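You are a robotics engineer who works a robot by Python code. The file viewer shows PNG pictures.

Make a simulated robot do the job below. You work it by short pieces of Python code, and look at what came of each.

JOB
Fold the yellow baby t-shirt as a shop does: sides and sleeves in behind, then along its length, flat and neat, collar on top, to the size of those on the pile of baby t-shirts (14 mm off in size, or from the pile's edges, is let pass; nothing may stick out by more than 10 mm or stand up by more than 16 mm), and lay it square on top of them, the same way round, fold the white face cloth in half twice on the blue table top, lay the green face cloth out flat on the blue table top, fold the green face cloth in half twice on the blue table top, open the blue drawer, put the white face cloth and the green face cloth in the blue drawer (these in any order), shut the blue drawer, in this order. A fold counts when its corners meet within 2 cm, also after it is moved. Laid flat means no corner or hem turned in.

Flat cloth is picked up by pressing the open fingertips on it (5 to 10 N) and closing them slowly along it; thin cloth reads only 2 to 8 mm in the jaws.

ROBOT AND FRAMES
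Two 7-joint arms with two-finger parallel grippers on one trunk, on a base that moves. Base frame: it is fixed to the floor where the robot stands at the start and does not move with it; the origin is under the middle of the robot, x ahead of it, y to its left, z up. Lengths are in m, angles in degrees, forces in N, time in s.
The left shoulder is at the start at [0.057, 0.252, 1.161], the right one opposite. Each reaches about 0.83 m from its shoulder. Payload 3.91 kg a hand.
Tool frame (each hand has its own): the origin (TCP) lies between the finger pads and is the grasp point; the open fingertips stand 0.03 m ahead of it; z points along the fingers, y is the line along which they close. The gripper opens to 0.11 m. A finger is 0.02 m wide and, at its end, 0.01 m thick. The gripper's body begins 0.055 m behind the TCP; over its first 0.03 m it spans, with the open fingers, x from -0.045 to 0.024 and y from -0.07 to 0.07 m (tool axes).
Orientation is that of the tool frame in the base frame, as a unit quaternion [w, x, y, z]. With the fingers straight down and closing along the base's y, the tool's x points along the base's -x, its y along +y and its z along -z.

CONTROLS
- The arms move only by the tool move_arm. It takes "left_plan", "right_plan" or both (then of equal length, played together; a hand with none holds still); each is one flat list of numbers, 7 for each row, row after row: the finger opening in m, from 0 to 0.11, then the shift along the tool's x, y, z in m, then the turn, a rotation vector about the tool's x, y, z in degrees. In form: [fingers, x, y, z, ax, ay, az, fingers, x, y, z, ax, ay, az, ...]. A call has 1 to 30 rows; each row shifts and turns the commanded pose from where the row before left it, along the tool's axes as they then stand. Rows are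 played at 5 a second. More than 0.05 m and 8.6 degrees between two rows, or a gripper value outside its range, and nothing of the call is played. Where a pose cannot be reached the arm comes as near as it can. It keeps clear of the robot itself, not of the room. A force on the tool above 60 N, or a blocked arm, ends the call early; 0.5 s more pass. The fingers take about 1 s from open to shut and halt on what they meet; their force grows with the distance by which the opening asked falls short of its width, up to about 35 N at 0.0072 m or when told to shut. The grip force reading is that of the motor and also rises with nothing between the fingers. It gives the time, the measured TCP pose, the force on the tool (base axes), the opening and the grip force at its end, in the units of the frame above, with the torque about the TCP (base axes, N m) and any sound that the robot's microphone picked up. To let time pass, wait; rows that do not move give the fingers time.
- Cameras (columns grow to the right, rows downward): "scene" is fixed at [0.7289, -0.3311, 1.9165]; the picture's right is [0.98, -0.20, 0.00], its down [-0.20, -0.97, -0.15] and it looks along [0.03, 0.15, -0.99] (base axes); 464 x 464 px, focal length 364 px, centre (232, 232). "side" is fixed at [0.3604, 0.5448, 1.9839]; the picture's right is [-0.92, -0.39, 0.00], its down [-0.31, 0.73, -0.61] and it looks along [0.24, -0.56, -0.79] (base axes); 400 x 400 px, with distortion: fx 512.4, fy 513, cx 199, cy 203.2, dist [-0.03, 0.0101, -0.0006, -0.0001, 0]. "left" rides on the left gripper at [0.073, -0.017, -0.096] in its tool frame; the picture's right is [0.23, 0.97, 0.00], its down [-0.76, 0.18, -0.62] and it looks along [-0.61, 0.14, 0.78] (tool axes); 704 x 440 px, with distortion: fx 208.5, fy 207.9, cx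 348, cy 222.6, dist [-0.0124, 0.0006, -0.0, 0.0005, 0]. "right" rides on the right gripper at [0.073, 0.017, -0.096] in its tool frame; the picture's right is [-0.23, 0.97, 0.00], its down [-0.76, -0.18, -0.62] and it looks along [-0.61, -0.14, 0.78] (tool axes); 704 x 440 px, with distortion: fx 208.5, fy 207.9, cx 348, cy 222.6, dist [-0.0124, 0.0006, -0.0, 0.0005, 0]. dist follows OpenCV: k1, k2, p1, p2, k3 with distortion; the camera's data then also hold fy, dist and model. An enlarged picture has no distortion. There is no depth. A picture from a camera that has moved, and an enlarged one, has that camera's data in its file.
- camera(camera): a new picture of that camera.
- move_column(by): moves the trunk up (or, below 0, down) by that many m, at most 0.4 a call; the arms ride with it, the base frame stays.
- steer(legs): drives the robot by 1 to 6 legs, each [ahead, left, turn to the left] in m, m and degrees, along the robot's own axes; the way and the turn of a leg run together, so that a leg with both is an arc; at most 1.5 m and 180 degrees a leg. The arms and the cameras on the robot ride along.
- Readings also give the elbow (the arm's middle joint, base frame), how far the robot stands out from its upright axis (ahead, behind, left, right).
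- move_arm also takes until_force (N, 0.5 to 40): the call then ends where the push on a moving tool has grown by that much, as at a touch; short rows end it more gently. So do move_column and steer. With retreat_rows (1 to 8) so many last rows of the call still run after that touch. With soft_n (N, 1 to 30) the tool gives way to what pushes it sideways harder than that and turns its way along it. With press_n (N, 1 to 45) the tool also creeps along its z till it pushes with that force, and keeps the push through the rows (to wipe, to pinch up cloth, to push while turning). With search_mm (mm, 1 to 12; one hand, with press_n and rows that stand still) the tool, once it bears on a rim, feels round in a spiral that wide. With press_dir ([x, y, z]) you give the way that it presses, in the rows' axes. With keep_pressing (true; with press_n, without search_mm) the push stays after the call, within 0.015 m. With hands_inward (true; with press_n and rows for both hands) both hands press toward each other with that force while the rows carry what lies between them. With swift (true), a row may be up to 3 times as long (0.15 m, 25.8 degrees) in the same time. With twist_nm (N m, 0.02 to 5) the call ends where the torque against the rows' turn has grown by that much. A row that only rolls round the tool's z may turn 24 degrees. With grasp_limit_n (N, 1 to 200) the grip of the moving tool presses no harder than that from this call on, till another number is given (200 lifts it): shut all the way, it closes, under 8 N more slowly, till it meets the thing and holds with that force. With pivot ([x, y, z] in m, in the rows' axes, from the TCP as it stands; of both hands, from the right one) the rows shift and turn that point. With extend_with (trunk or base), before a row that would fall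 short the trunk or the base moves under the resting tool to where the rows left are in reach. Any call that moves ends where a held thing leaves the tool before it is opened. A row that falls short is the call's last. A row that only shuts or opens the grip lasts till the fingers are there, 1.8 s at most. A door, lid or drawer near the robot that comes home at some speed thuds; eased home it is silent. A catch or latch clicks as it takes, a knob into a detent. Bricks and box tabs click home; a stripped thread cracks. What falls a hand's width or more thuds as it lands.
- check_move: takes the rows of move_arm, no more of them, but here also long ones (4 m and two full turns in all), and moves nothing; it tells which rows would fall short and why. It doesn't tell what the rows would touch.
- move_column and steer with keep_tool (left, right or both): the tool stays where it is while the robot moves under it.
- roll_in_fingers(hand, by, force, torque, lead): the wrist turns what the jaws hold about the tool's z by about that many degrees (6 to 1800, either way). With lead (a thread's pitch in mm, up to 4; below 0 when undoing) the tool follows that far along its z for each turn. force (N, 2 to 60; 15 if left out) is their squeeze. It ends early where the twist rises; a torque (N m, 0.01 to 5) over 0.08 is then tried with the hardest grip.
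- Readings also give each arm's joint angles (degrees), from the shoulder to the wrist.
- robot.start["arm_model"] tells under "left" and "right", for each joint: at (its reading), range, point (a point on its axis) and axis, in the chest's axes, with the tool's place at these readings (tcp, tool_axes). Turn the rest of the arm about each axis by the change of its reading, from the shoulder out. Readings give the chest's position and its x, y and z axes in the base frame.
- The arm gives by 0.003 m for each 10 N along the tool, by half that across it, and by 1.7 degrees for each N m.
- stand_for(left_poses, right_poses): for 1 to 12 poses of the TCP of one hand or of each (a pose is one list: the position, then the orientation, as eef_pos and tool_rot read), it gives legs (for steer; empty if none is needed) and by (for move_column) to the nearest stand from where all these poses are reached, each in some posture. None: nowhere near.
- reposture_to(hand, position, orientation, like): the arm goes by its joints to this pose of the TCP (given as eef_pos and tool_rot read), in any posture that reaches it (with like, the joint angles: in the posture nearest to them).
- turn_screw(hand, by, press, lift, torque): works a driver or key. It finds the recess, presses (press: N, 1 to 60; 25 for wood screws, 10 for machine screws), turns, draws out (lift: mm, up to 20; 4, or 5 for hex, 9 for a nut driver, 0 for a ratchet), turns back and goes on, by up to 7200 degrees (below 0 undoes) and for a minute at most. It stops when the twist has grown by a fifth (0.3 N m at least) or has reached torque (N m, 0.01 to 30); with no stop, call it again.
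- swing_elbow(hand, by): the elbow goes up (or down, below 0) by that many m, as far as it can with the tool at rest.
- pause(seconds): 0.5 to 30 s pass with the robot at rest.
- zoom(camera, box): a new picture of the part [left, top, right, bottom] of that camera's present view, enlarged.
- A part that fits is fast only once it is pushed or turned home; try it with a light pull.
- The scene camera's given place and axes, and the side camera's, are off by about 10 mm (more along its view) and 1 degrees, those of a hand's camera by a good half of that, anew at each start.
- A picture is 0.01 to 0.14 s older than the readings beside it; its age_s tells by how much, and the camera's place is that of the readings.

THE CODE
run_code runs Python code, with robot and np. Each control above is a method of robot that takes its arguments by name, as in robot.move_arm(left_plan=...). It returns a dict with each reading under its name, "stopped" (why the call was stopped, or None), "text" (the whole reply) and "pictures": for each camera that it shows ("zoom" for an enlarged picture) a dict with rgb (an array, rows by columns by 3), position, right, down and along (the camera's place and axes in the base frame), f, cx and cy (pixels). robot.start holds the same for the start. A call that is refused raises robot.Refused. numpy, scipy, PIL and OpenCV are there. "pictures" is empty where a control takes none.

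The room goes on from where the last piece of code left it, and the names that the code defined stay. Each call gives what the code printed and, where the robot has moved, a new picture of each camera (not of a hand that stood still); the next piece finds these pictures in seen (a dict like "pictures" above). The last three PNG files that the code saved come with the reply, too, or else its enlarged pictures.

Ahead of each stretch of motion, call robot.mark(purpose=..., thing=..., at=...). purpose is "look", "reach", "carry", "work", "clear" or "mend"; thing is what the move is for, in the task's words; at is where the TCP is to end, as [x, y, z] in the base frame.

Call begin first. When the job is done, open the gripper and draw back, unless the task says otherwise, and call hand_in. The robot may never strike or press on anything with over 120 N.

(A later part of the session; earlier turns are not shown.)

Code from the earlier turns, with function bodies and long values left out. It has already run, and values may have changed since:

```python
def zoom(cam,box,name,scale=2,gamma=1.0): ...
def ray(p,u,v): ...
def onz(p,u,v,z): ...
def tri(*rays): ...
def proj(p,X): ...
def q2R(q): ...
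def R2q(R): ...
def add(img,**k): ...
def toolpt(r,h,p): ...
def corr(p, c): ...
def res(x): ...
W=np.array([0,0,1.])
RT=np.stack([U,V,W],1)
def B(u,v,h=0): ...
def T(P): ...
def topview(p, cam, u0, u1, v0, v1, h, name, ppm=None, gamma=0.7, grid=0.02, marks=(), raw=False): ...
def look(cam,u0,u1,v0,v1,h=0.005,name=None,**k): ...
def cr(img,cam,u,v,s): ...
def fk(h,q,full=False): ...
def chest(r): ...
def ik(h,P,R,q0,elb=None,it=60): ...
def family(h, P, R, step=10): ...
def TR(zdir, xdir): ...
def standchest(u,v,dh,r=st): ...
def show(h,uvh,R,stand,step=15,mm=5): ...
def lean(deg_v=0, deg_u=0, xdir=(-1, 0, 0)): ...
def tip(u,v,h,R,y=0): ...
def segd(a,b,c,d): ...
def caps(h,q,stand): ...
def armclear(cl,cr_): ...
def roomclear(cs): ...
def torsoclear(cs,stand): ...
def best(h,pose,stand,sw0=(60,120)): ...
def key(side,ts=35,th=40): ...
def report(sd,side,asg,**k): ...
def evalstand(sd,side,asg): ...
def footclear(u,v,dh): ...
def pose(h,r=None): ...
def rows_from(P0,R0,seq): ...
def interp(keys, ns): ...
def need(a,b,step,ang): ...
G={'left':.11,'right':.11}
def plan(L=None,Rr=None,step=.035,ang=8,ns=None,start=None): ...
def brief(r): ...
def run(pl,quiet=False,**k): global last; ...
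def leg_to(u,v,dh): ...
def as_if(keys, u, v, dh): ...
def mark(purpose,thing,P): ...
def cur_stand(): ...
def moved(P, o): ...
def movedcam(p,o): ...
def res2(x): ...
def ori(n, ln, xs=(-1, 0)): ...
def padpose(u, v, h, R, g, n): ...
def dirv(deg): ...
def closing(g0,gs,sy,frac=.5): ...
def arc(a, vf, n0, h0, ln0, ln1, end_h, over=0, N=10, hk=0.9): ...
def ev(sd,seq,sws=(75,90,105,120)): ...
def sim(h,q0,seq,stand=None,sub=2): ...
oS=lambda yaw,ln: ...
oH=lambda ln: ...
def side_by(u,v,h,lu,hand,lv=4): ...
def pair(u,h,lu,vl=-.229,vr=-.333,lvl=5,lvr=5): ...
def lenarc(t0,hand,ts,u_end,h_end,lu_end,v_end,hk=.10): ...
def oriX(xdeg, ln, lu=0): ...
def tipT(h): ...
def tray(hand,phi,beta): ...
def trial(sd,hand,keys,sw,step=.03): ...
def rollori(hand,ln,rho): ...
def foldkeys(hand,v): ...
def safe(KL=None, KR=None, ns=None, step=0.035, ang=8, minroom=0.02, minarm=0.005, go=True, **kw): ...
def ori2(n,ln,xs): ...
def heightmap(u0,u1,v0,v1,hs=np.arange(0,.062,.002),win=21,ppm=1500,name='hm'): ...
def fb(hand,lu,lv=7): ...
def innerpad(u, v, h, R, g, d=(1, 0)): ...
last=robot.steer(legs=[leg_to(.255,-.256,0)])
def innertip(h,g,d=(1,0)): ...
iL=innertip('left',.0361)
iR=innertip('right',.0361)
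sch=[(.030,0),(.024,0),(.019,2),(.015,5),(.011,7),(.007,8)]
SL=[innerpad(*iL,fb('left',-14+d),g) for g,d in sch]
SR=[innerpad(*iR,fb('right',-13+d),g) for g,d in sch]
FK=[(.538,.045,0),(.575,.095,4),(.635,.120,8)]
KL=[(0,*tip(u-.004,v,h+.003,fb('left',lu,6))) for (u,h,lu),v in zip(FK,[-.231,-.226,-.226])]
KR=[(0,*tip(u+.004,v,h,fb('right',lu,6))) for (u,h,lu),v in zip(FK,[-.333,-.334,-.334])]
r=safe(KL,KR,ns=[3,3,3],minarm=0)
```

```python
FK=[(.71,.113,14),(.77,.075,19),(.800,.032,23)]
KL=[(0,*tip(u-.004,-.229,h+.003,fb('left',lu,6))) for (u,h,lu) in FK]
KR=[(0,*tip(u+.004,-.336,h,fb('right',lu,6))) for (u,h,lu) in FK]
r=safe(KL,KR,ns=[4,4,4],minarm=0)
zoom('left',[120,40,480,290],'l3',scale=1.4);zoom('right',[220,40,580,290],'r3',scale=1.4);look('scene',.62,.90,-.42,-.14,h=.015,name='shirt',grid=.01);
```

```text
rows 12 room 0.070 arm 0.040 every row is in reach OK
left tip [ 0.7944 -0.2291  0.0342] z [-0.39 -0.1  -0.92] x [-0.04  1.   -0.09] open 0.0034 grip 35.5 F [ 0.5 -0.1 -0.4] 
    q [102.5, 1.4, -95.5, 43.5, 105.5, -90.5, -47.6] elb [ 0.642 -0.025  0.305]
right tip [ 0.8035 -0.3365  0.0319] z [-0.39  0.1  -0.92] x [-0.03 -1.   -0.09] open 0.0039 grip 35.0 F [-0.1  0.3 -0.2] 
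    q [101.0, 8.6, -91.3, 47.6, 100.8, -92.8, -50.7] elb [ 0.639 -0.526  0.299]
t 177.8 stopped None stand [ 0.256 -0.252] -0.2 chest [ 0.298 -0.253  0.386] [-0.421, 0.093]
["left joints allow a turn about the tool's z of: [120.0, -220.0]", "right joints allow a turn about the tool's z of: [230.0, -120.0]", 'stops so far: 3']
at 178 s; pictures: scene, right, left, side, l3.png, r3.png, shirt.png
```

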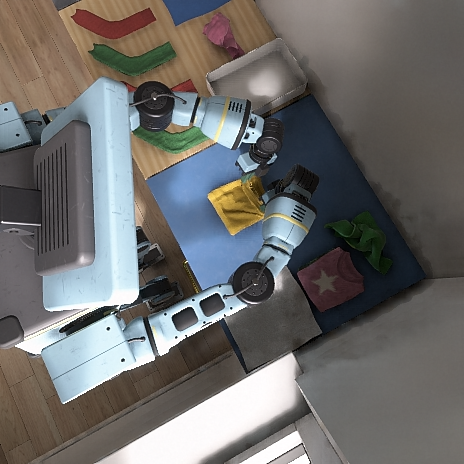

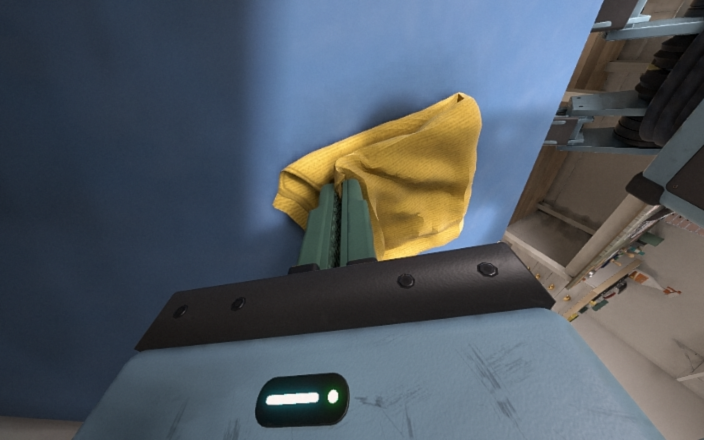

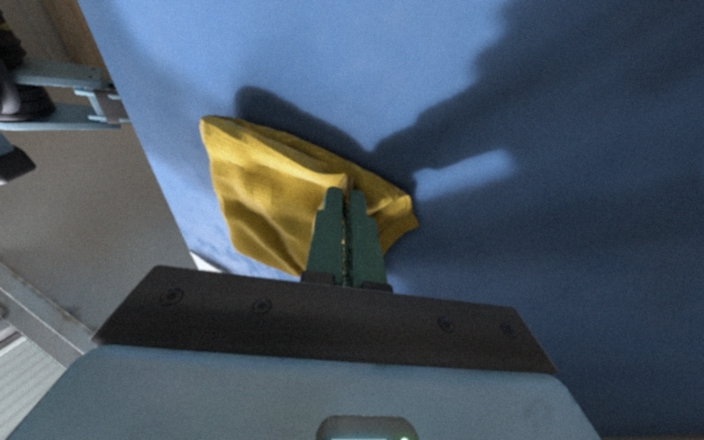

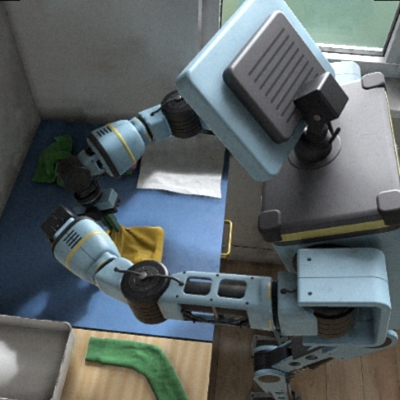

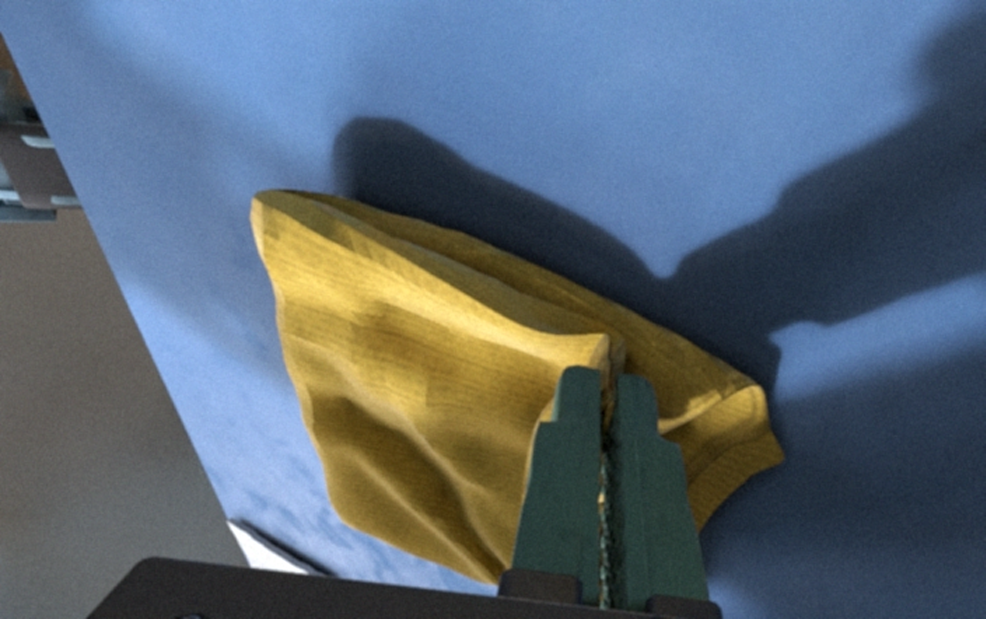

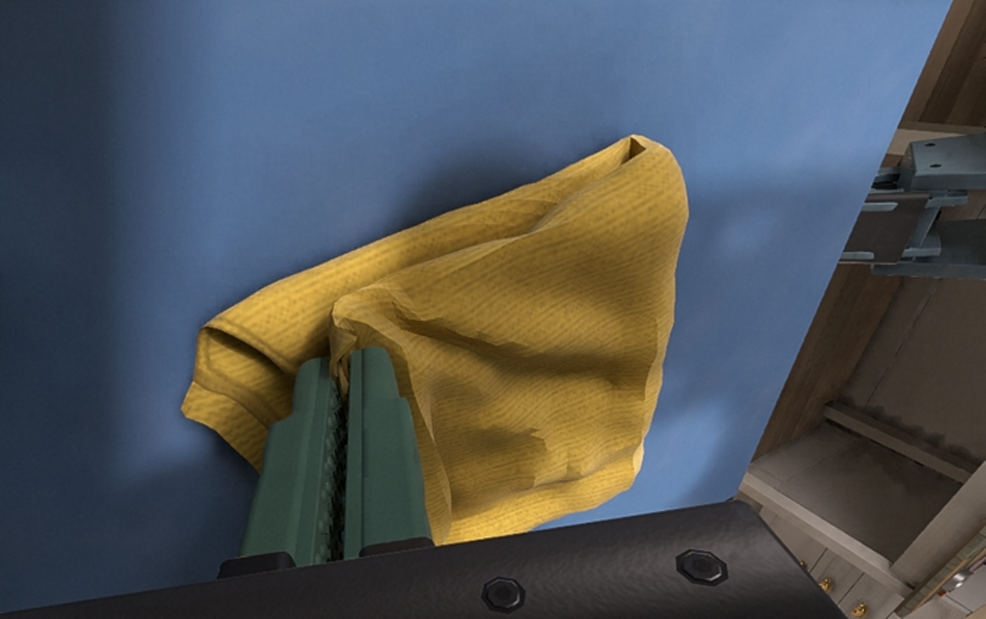

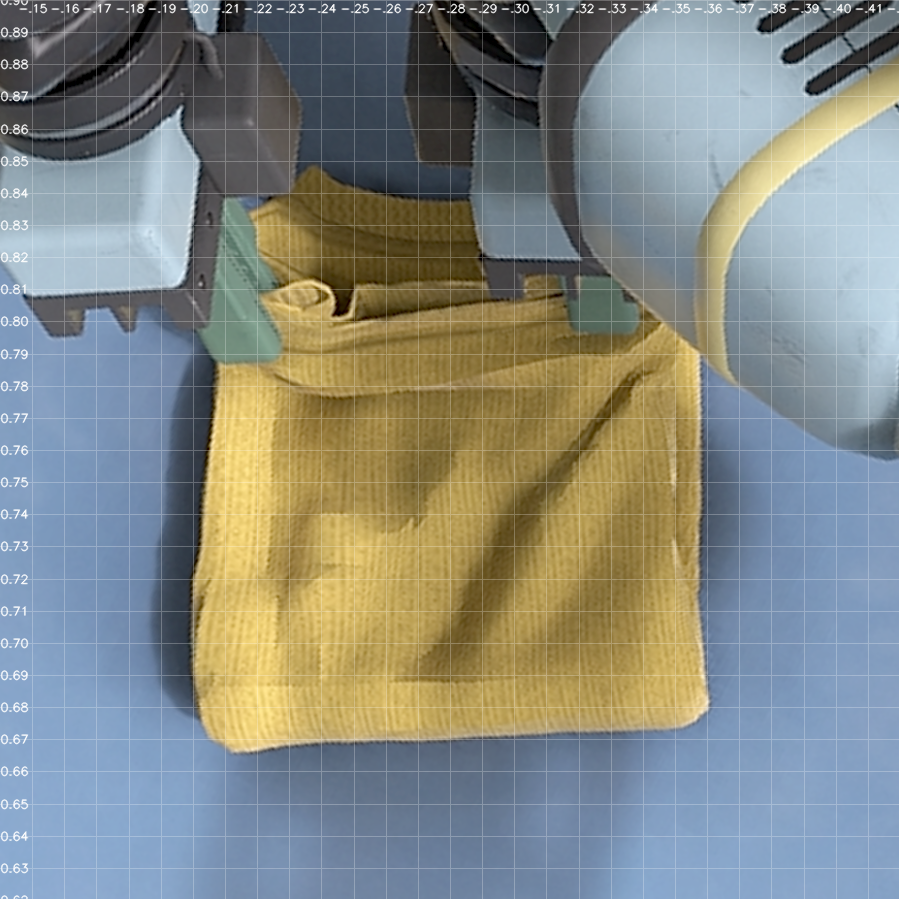

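```python
KL=[(0,*tip(.805,-.230,.029,fb('left',27,6))),(.015,*tip(.804,-.230,.031,fb('left',27,6))),(.015,*tip(.838,-.230,.028,fb('left',22,6))),(.015,*tip(.848,-.222,.05,fb('left',14,8)))]
KR=[(0,*tip(.807,-.337,.026,fb('right',27,6))),(.015,*tip(.806,-.337,.028,fb('right',27,6))),(.015,*tip(.843,-.337,.025,fb('right',22,6))),(.015,*tip(.853,-.345,.047,fb('right',14,8)))]
mark('clear','yellow baby t-shirt, hem',KL[-1][1])
r=safe(KL,KR,ns=[2,3,4,3],minarm=0)
zoom('left',[100,40,460,290],'l3',scale=1.4);zoom('right',[240,40,600,290],'r3',scale=1.4);look('scene',.62,.90,-.42,-.14,h=.02,name='shirt',grid=.01);
```

```text
rows 12 room 0.087 arm -0.056 left hand would fall short: row 7, 8 (row 7: the arm is stretched; short by 0.009 m and 1.0 degrees; another posture of the arm reaches the last pose; with extend_with the robot looks for a place from which the rows are in reach)
right hand would fall short: row 9 (row 9: the arm is stretched; short by 0.008 m and 1.0 degrees; another posture of the arm reaches the last pose; with extend_with the robot looks for a place from which the rows are in reach) NOT MOVED
{'left': array([105.,   0., -95.,  37., 103., -86., -53.]), 'right': array([ 102.,  -23.,  -93.,    2.,   99.,  -97., -108.])}
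at 178 s; pictures: scene, side, l3.png, r3.png, shirt.png
```

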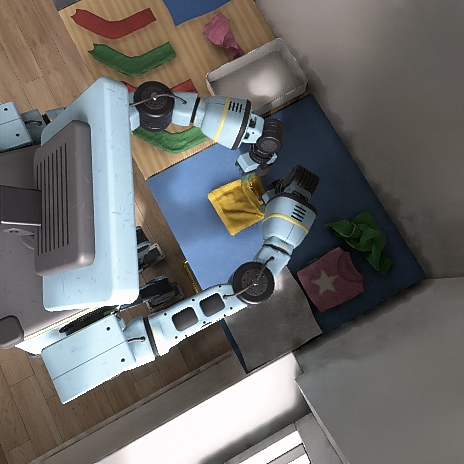

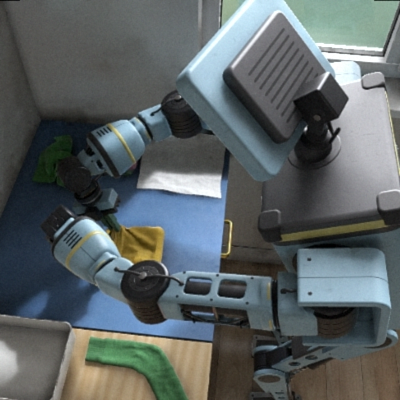

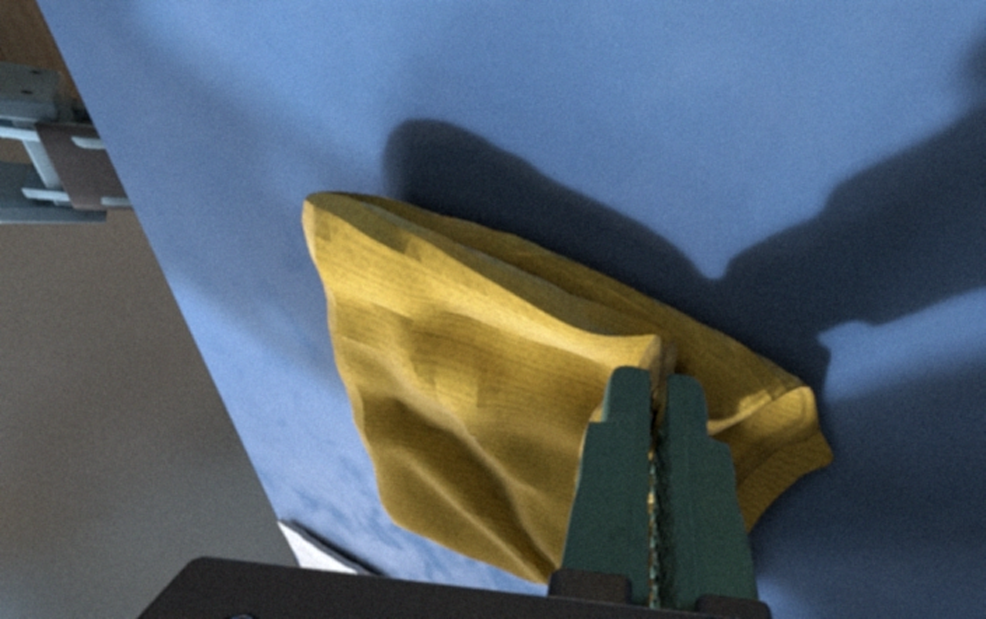

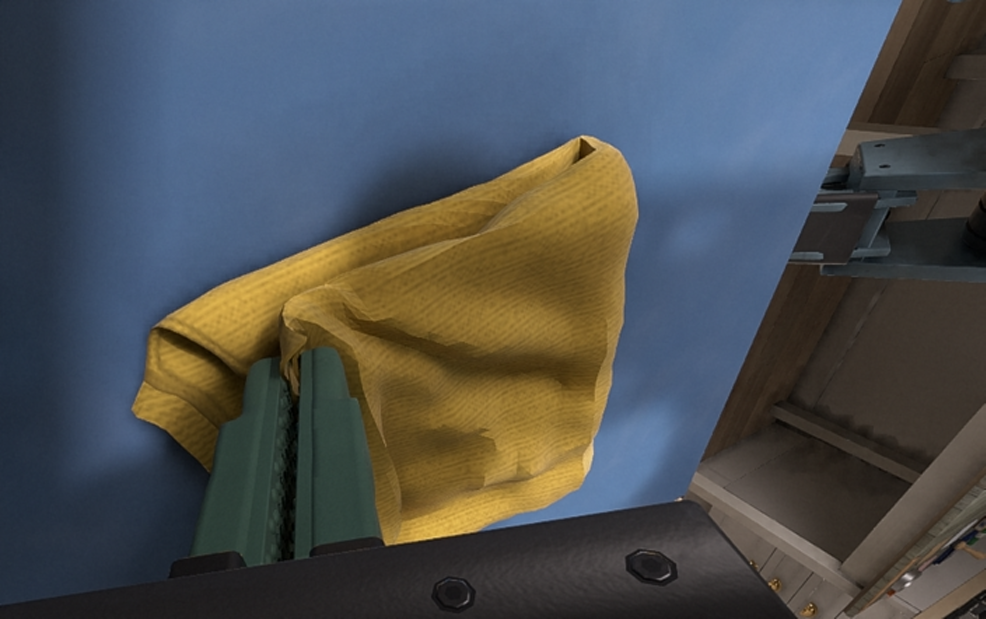

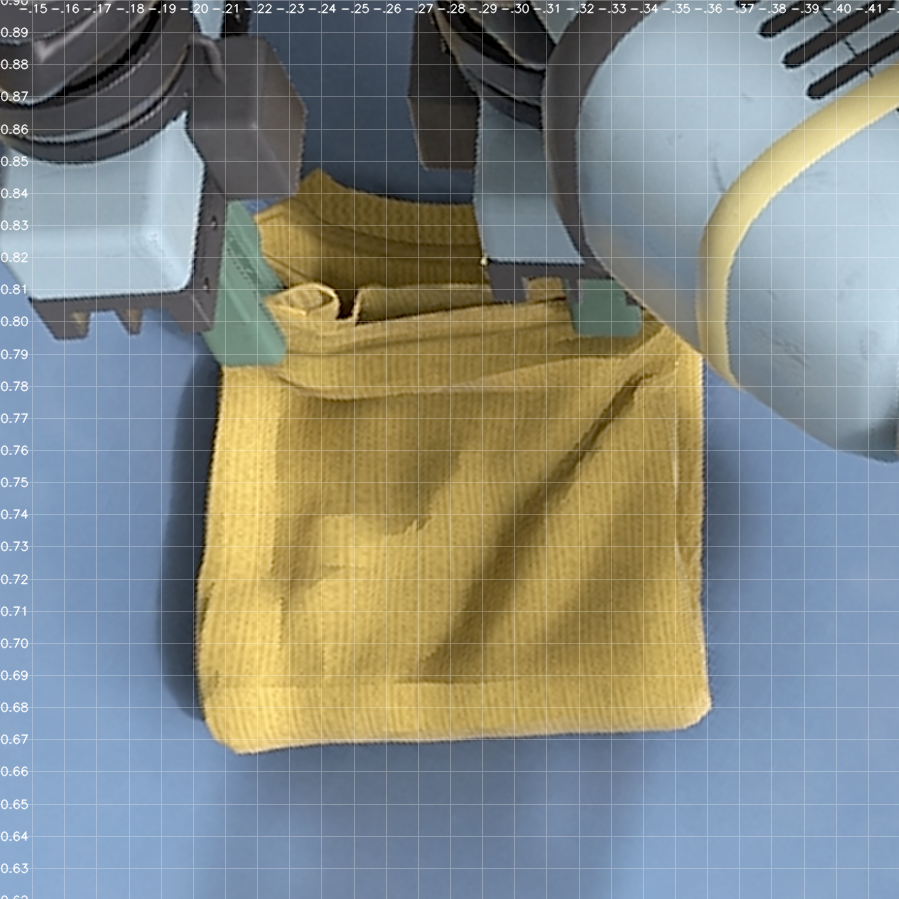

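```python
KL=[(0,*tip(.805,-.230,.029,fb('left',22,6))),(.015,*tip(.804,-.230,.030,fb('left',22,6))),(.015,*tip(.839,-.230,.027,fb('left',12,6))),(.015,*tip(.848,-.222,.05,fb('left',4,8)))]
KR=[(0,*tip(.807,-.337,.026,fb('right',23,6))),(.015,*tip(.806,-.337,.027,fb('right',23,6))),(.015,*tip(.844,-.337,.024,fb('right',12,6))),(.015,*tip(.853,-.345,.047,fb('right',4,8)))]
r=safe(KL,KR,ns=[2,3,4,3],minarm=0)
zoom('left',[100,40,460,290],'l3',scale=1.4);zoom('right',[240,40,600,290],'r3',scale=1.4);look('scene',.62,.90,-.42,-.14,h=.02,name='shirt',grid=.01);
```

```text
rows 12 room 0.091 arm 0.039 every row is in reach OK
left tip [ 0.8485 -0.2216  0.0503] z [-0.07 -0.13 -0.99] x [-0.01  0.99 -0.13] open 0.0154 grip 0.1 F [ 0.   0.5 -0.3] 
    q [107.1, 8.4, -98.4, 57.2, 97.3, -75.1, -41.8] elb [0.646 0.017 0.332]
right tip [ 0.854  -0.3452  0.0456] z [-0.07  0.13 -0.99] x [-0.01 -0.99 -0.13] open 0.0151 grip 0.1 F [ 0.2 -0.4 -0.2] 
    q [104.1, 16.1, -92.8, 61.1, 92.5, -77.7, -45.6] elb [ 0.637 -0.569  0.318]
t 190.5 stopped None stand [ 0.256 -0.252] -0.2 chest [ 0.298 -0.253  0.387] [-0.421, 0.093]
["left joints allow a turn about the tool's z of: [130.0, -220.0]", "right joints allow a turn about the tool's z of: [220.0, -120.0]", 'stops so far: 3']
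at 190 s; pictures: scene, right, left, side, l3.png, r3.png, shirt.png
```

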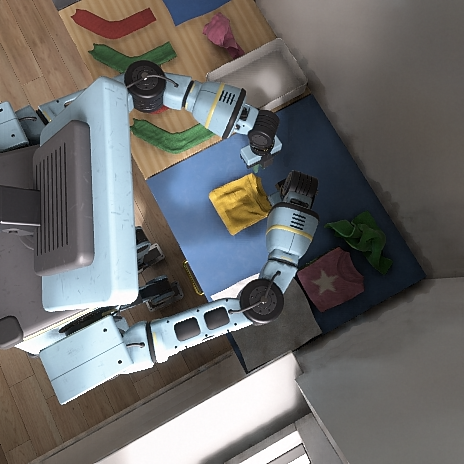

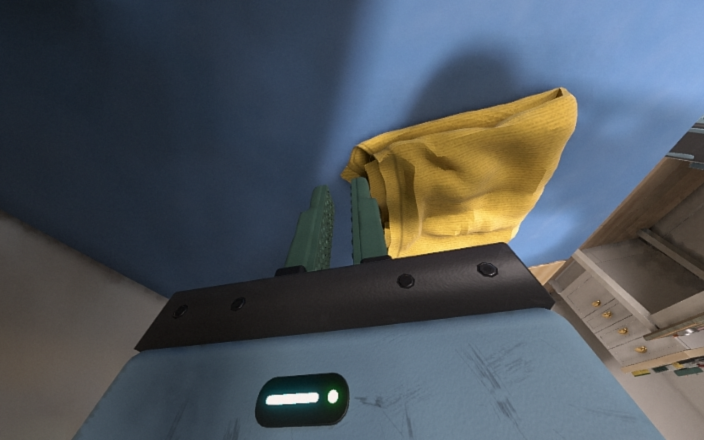

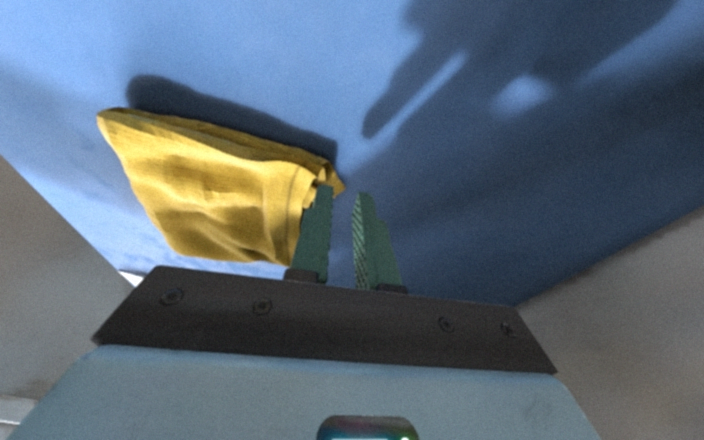

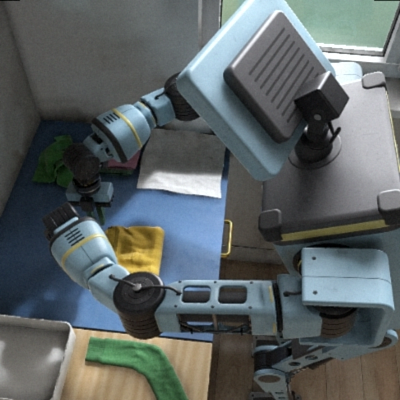

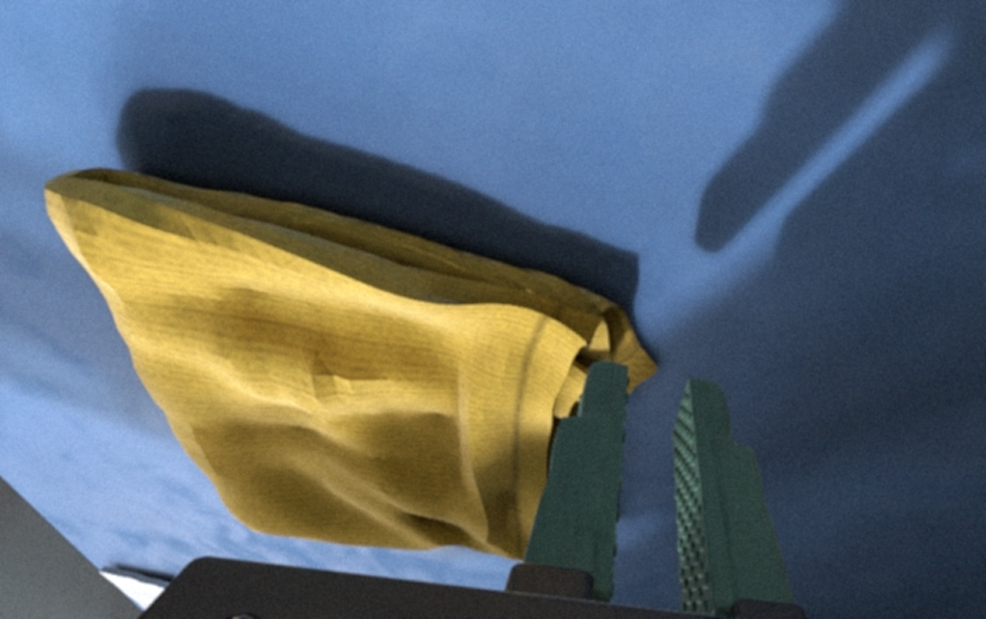

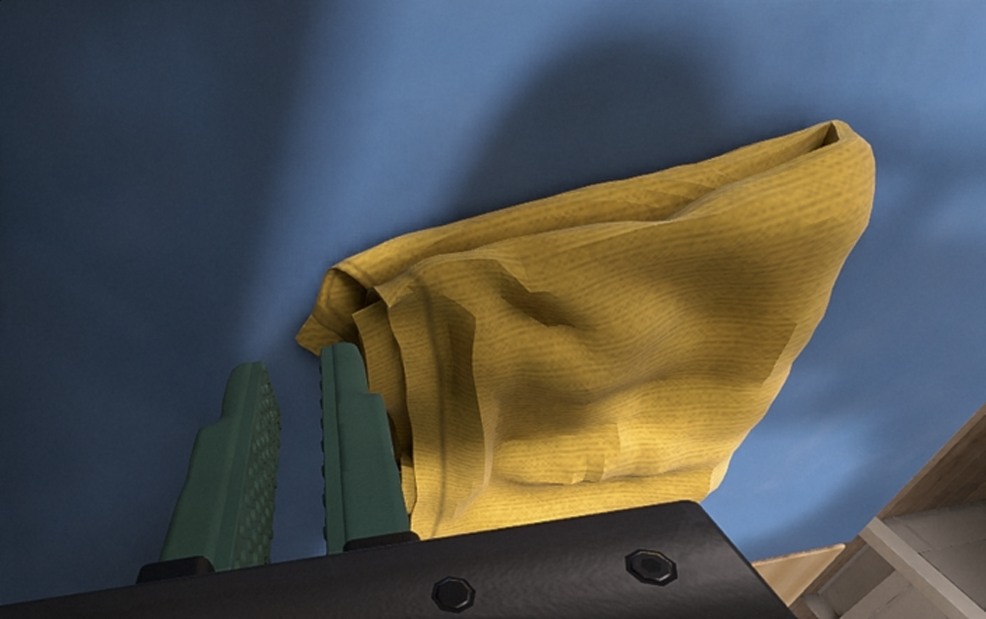

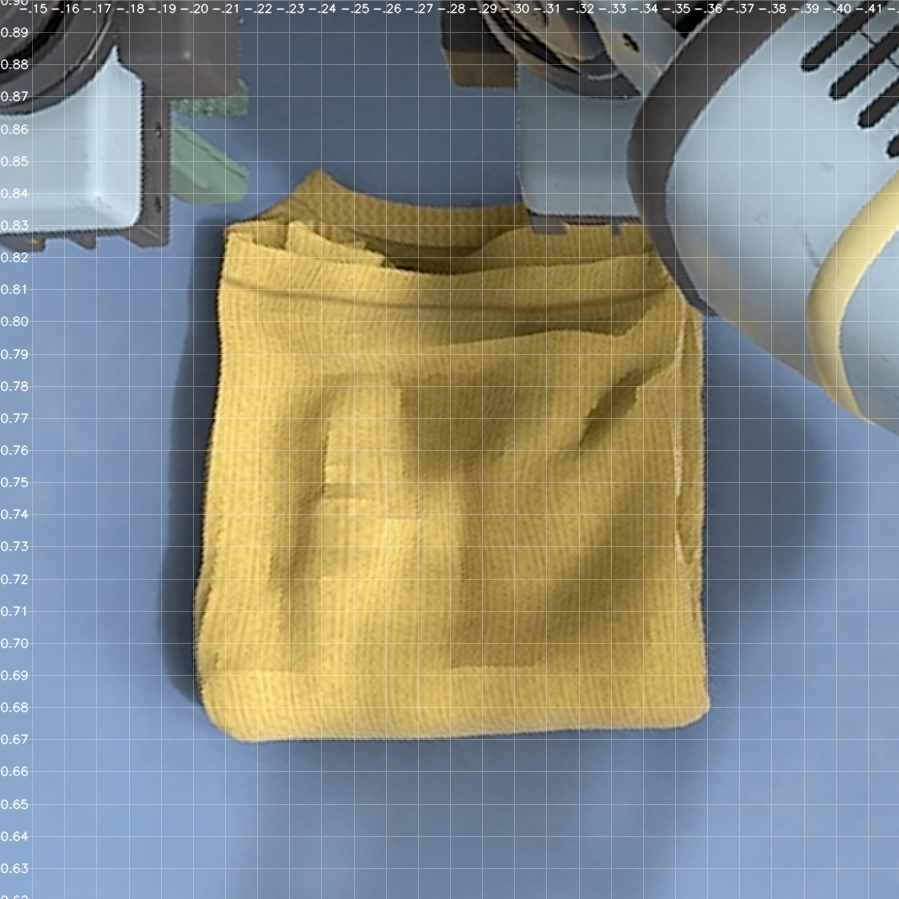

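```python
import inspect
look('scene',.48,1.17,-.80,-.03,h=0.0,name='a.png');
look('side',.48,1.17,-.80,-.03,h=0.0,name='b.png');
```

```text
at 190 s; pictures: a.png.png, b.png.png
```

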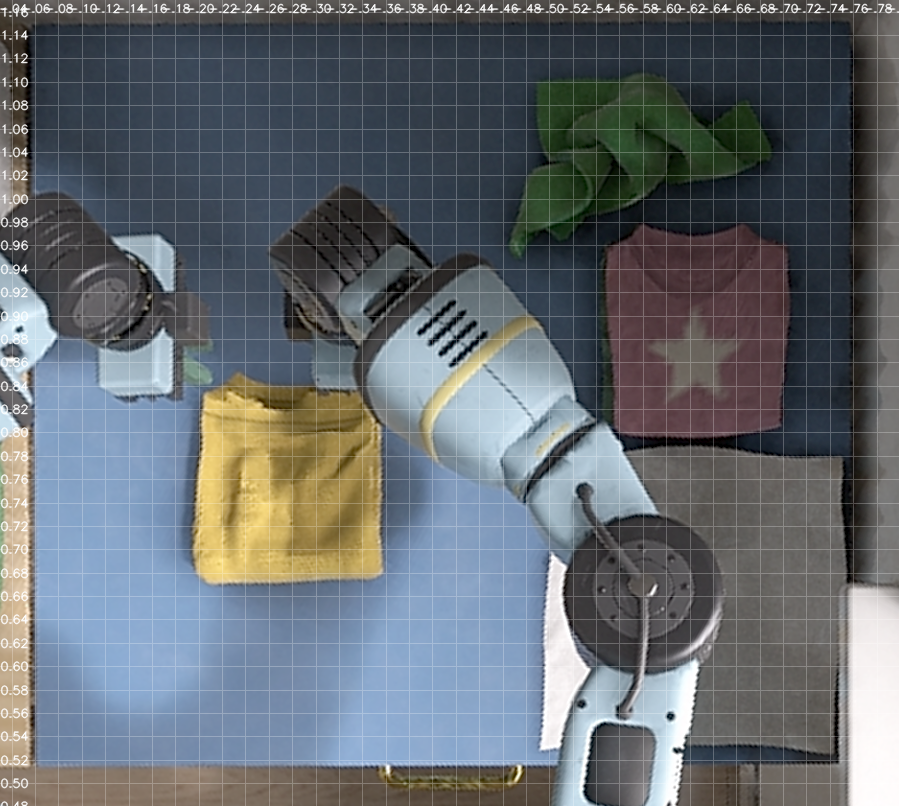

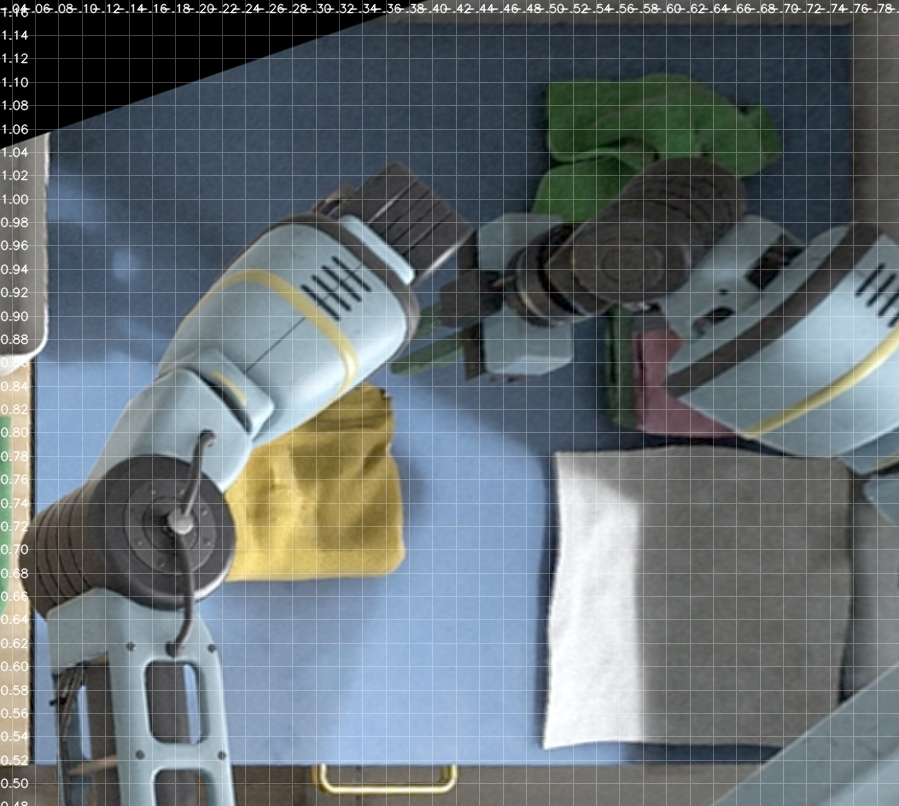

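```python
print(robot.start['arm_model']['left'])
brief(last)
```

```text
{'at': [126.53, 17.83, -76.52, 112.96, -72.66, 101.26, -82.07], 'range': [[-66.0, 170.0], [-23.0, 147.0], [-147.0, 147.0], [2.0, 144.0], [-164.0, 164.0], [-115.0, 115.0], [-172.0, 172.0]], 'point': [[0.02, 0.182, 0.0], [0.02, 0.252, 0.0], [0.0964, 0.2826, 0.0566], [0.2776, 0.3261, 0.1995], [0.2797, 0.2282, 0.2307], [0.2366, 0.0252, 0.2547], [0.2597, 0.0255, 0.2047]], 'axis': [[0.0, -1.0, 0.0], [-0.5953, 0.0, 0.8035], [-0.7649, -0.3062, -0.5667], [0.6362, -0.222, -0.7389], [0.2059, 0.9718, -0.1147], [0.8993, -0.1417, 0.4137], [-0.4186, -0.0052, 0.9082]], 'slides': [False, False, False, False, False, False, False], 'tcp': [0.3162, 0.0262, 0.0821], 'tool_axes': [[-0.9082, 0.0039, -0.4186], [0.0014, 1.0, 0.0063], [0.4186, 0.0052, -0.9082]]}
left tip [ 0.8485 -0.2216  0.0503] z [-0.07 -0.13 -0.99] x [-0.01  0.99 -0.13] open 0.0154 grip 0.1 F [ 0.   0.5 -0.3] 
    q [107.1, 8.4, -98.4, 57.2, 97.3, -75.1, -41.8] elb [0.646 0.017 0.332]
right tip [ 0.854  -0.3452  0.0456] z [-0.07  0.13 -0.99] x [-0.01 -0.99 -0.13] open 0.0151 grip 0.1 F [ 0.2 -0.4 -0.2] 
    q [104.1, 16.1, -92.8, 61.1, 92.5, -77.7, -45.6] elb [ 0.637 -0.569  0.318]
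t 190.5 stopped None stand [ 0.256 -0.252] -0.2 chest [ 0.298 -0.253  0.387] [-0.421, 0.093]
["left joints allow a turn about the tool's z of: [130.0, -220.0]", "right joints allow a turn about the tool's z of: [220.0, -120.0]", 'stops so far: 3']
at 190 s; pictures: none, as the robot has not moved
```

```python
look('scene',.64,.88,-.40,-.16,h=0.02,name='a');
look('scene',.77,1.01,-.75,-.51,h=0.035,name='b');
look('right',.64,.88,-.40,-.16,h=0.02,name='c');
```

```text
at 190 s; pictures: a.png, b.png, c.png
```

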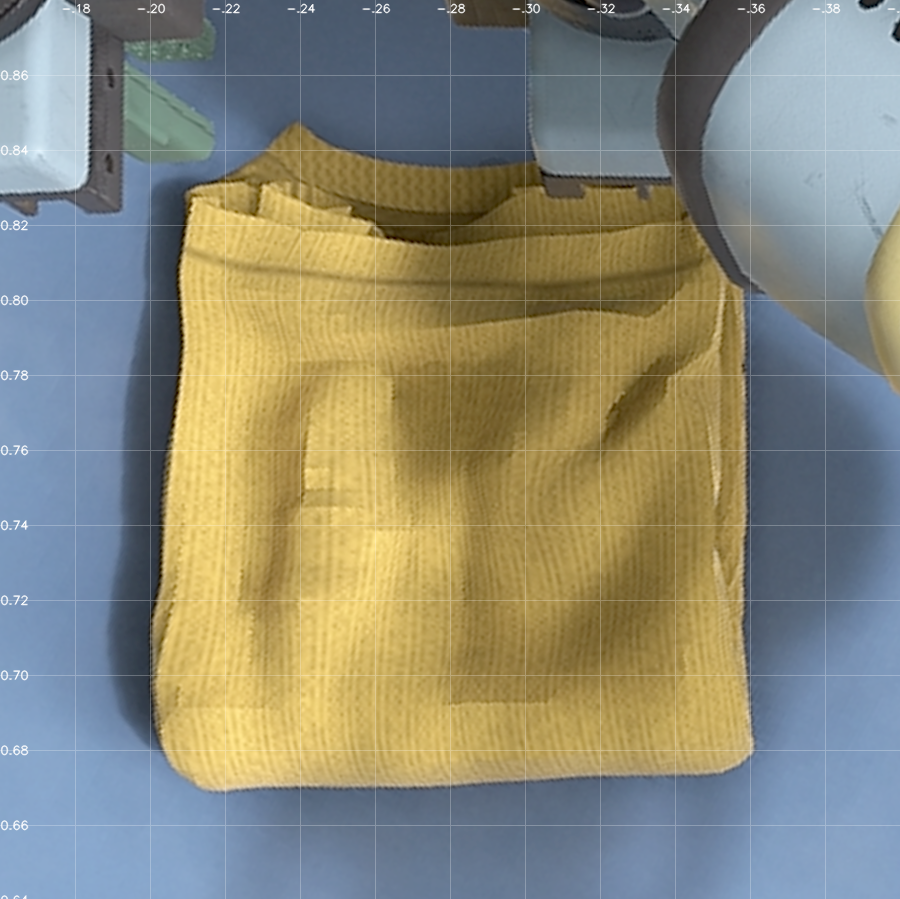

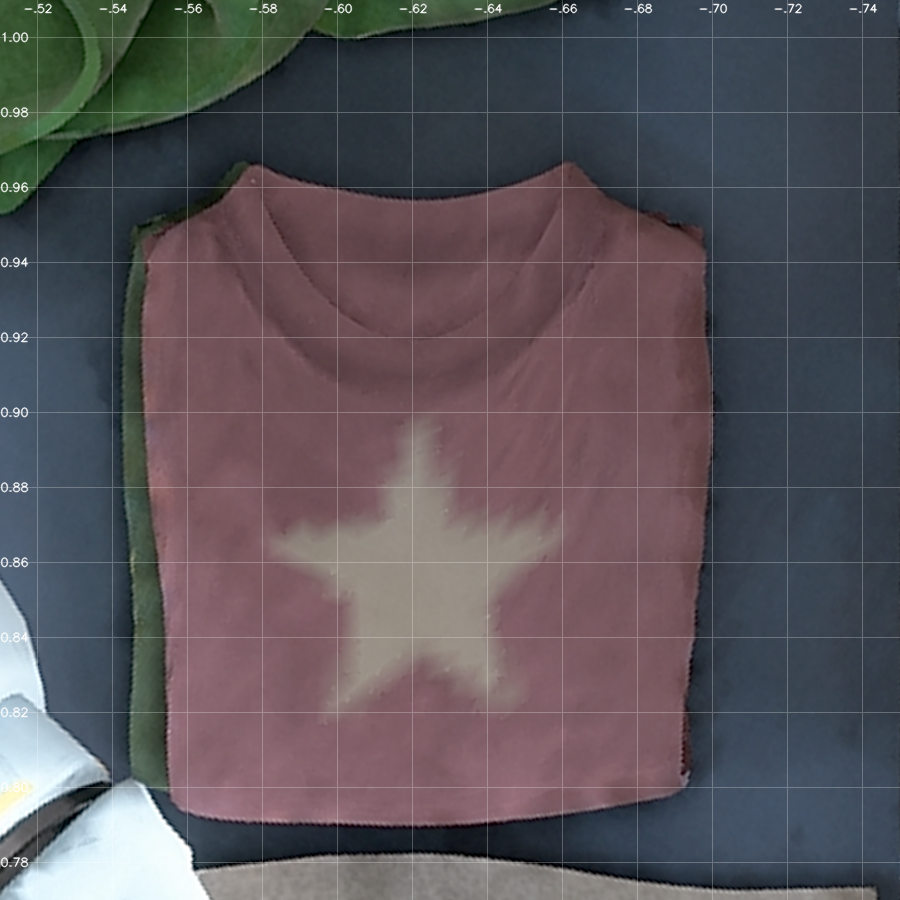

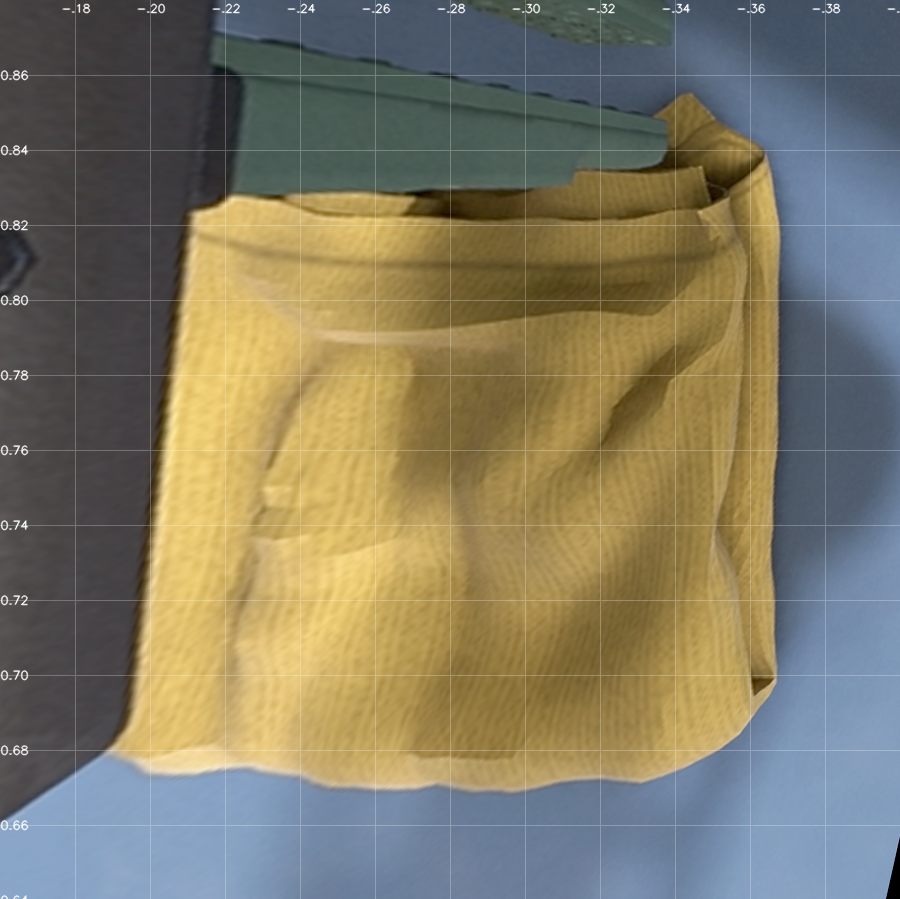

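```python
OFF={'left':np.array([-.004,0,.004]),'right':np.array([.004,0,0.0])}
def pp(u,v,h,psi,lam,d=.05,lv=(6,6),swap=False,g=0):
    # both hands on one edge; psi: azimuth across the edge; lam: the bodies lean toward psi
    a=np.radians(psi);f=np.array([np.cos(a),np.sin(a),0]);l=np.array([-np.sin(a),np.cos(a),0]);out=[]
    for k,hd in enumerate(('left','right')):
        o=l*(1 if k==0 else -1)*(-1 if swap else 1)
        R=TR(-(np.tan(np.radians(lam))*f+np.tan(np.radians(lv[k]))*o+W),o)
        out.append((g,*tip(*(np.array([u,v,h])+d*o+OFF[hd]),R)))
    return out
def simpair(keys,q0=None,sd=None,step=.03,verbose=True):
    sd=sd or cur_stand();Q={};E={}
    ns=[max(need(a[k],b[k],step,8) for k in(0,1)) for a,b in zip(keys,keys[1:])]
    for k,h in enumerate(('left','right')):
        o=sim(h,q0[h] if q0 else last[h+'_joint angles'],interp([x[k] for x in keys],ns),sd);Q[h]=np.array([a[0] for a in o]);E[h]=np.array([a[1] for a in o])
    idx=np.cumsum(ns)-1;j0=0
    for i,j in enumerate(idx):
        C={h:[caps(h,q,sd) for q in Q[h][j0:j+1]] for h in Q}
        if verbose: print(i+1,'n',ns[i],'err %.3f %.3f'%(E['left'][j0:j+1].max(),E['right'][j0:j+1].max()),'arm %.3f'%min(armclear(a,b) for a,b in zip(C['left'],C['right'])),'room %.3f'%min(roomclear(c[:3]) for h in C for c in C[h]),'torso %.3f'%min(torsoclear(c,sd) for h in C for c in C[h]),Q['left'][j].round().astype(int),Q['right'][j].round().astype(int))
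        j0=j+1
    return {h:Q[h][-1] for h in Q}
now=lambda:[(G[h],*pose(h)) for h in('left','right')]
keys=[now(),pp(.685,-.2815,.04,0,-12),pp(.70,-.2815,.0,0,-12),pp(.74,-.30,.19,0,0),pp(.74,-.38,.19,45,0),pp(.73,-.46,.17,90,5),pp(.73,-.35,.09,90,18),pp(.73,-.26,.015,90,30)]
q1=simpair(keys)
```

```text
1 n 6 err 0.000 0.000 arm 0.035 room 0.072 torso 0.088 [ 112   20 -110  114   66  -68   10] [ 105   31 -103  118   62  -73    1]
2 n 2 err 0.000 0.000 arm 0.035 room 0.065 torso 0.096 [ 108   19 -112  108   63  -65    8] [ 101   30 -105  112   59  -69   -1]
3 n 7 err 0.000 0.000 arm 0.033 room 0.068 torso 0.084 [124  17 -96  95 100 -80 -13] [119  31 -91 102  96 -85 -19]
4 n 6 err 0.000 0.000 arm 0.037 room 0.057 torso 0.041 [127   1 -98  91  99 -78  43] [118  35 -89  92  98 -91 -78]
5 n 6 err 0.000 0.000 arm 0.016 room 0.055 torso -0.011 [ 126  -19 -100   72   99  -75   90] [ 117   35  -92   90   94  -97 -125]
6 n 5 err 0.000 0.000 arm 0.019 room 0.064 torso -0.002 [ 120    7 -109  103   82  -54  100] [ 111   11 -100   75   87  -98 -115]
7 n 5 err 0.000 0.000 arm 0.015 room 0.074 torso 0.010 [ 110   27 -116  112   67  -36   96] [ 101  -19 -108   35   82 -100 -123]
at 190 s; pictures: none, as the robot has not moved
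```

```python
a=pp(.76,-.2815,.056,0,-5,g=.03);b=pp(.6835,-.2815,.036,0,-11,g=.04)
mark('reach','yellow baby t-shirt',b[1][1])
r=safe([a[0],b[0]],[a[1],b[1]],ns=[4,4])
look('left',.63,.79,-.36,-.18,h=0.012,name='a',grid=.01);
look('right',.63,.79,-.38,-.20,h=0.012,name='b',grid=.01);
for h in('left','right'): print(h,innertip(h,.04).round(4),innertip(h,.04,(-1,0)).round(4))
```

```text
rows 8 room 0.073 arm 0.032 every row is in reach OK
left tip [ 0.6789 -0.2315  0.0401] z [ 0.19 -0.11 -0.98] x [ 0.02  0.99 -0.1 ] open 0.0403 grip 0.0 F [-0.4  0.2 -0.4] 
    q [112.3, 19.7, -110.2, 113.5, 67.0, -67.3, 9.9] elb [0.639 0.083 0.356]
right tip [ 0.6876 -0.331   0.0376] z [ 0.19  0.11 -0.98] x [ 0.02 -0.99 -0.11] open 0.04 grip 0.1 F [ 0.4  0.2 -0.4] 
    q [104.7, 31.3, -102.5, 117.3, 62.9, -72.0, 0.9] elb [ 0.608 -0.654  0.321]
t 192.6 stopped None stand [ 0.256 -0.252] -0.2 chest [ 0.298 -0.253  0.388] [-0.421, 0.093]
["left joints allow a turn about the tool's z of: [200.0, -200.0]", "right joints allow a turn about the tool's z of: [210.0, -190.0]", 'stops so far: 3']
left [ 0.6985 -0.2315  0.0439] [ 0.6593 -0.2315  0.0363]
right [ 0.7073 -0.3311  0.0414] [ 0.668  -0.3309  0.0338]
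at 193 s; pictures: scene, right, left, side, a.png, b.png
```

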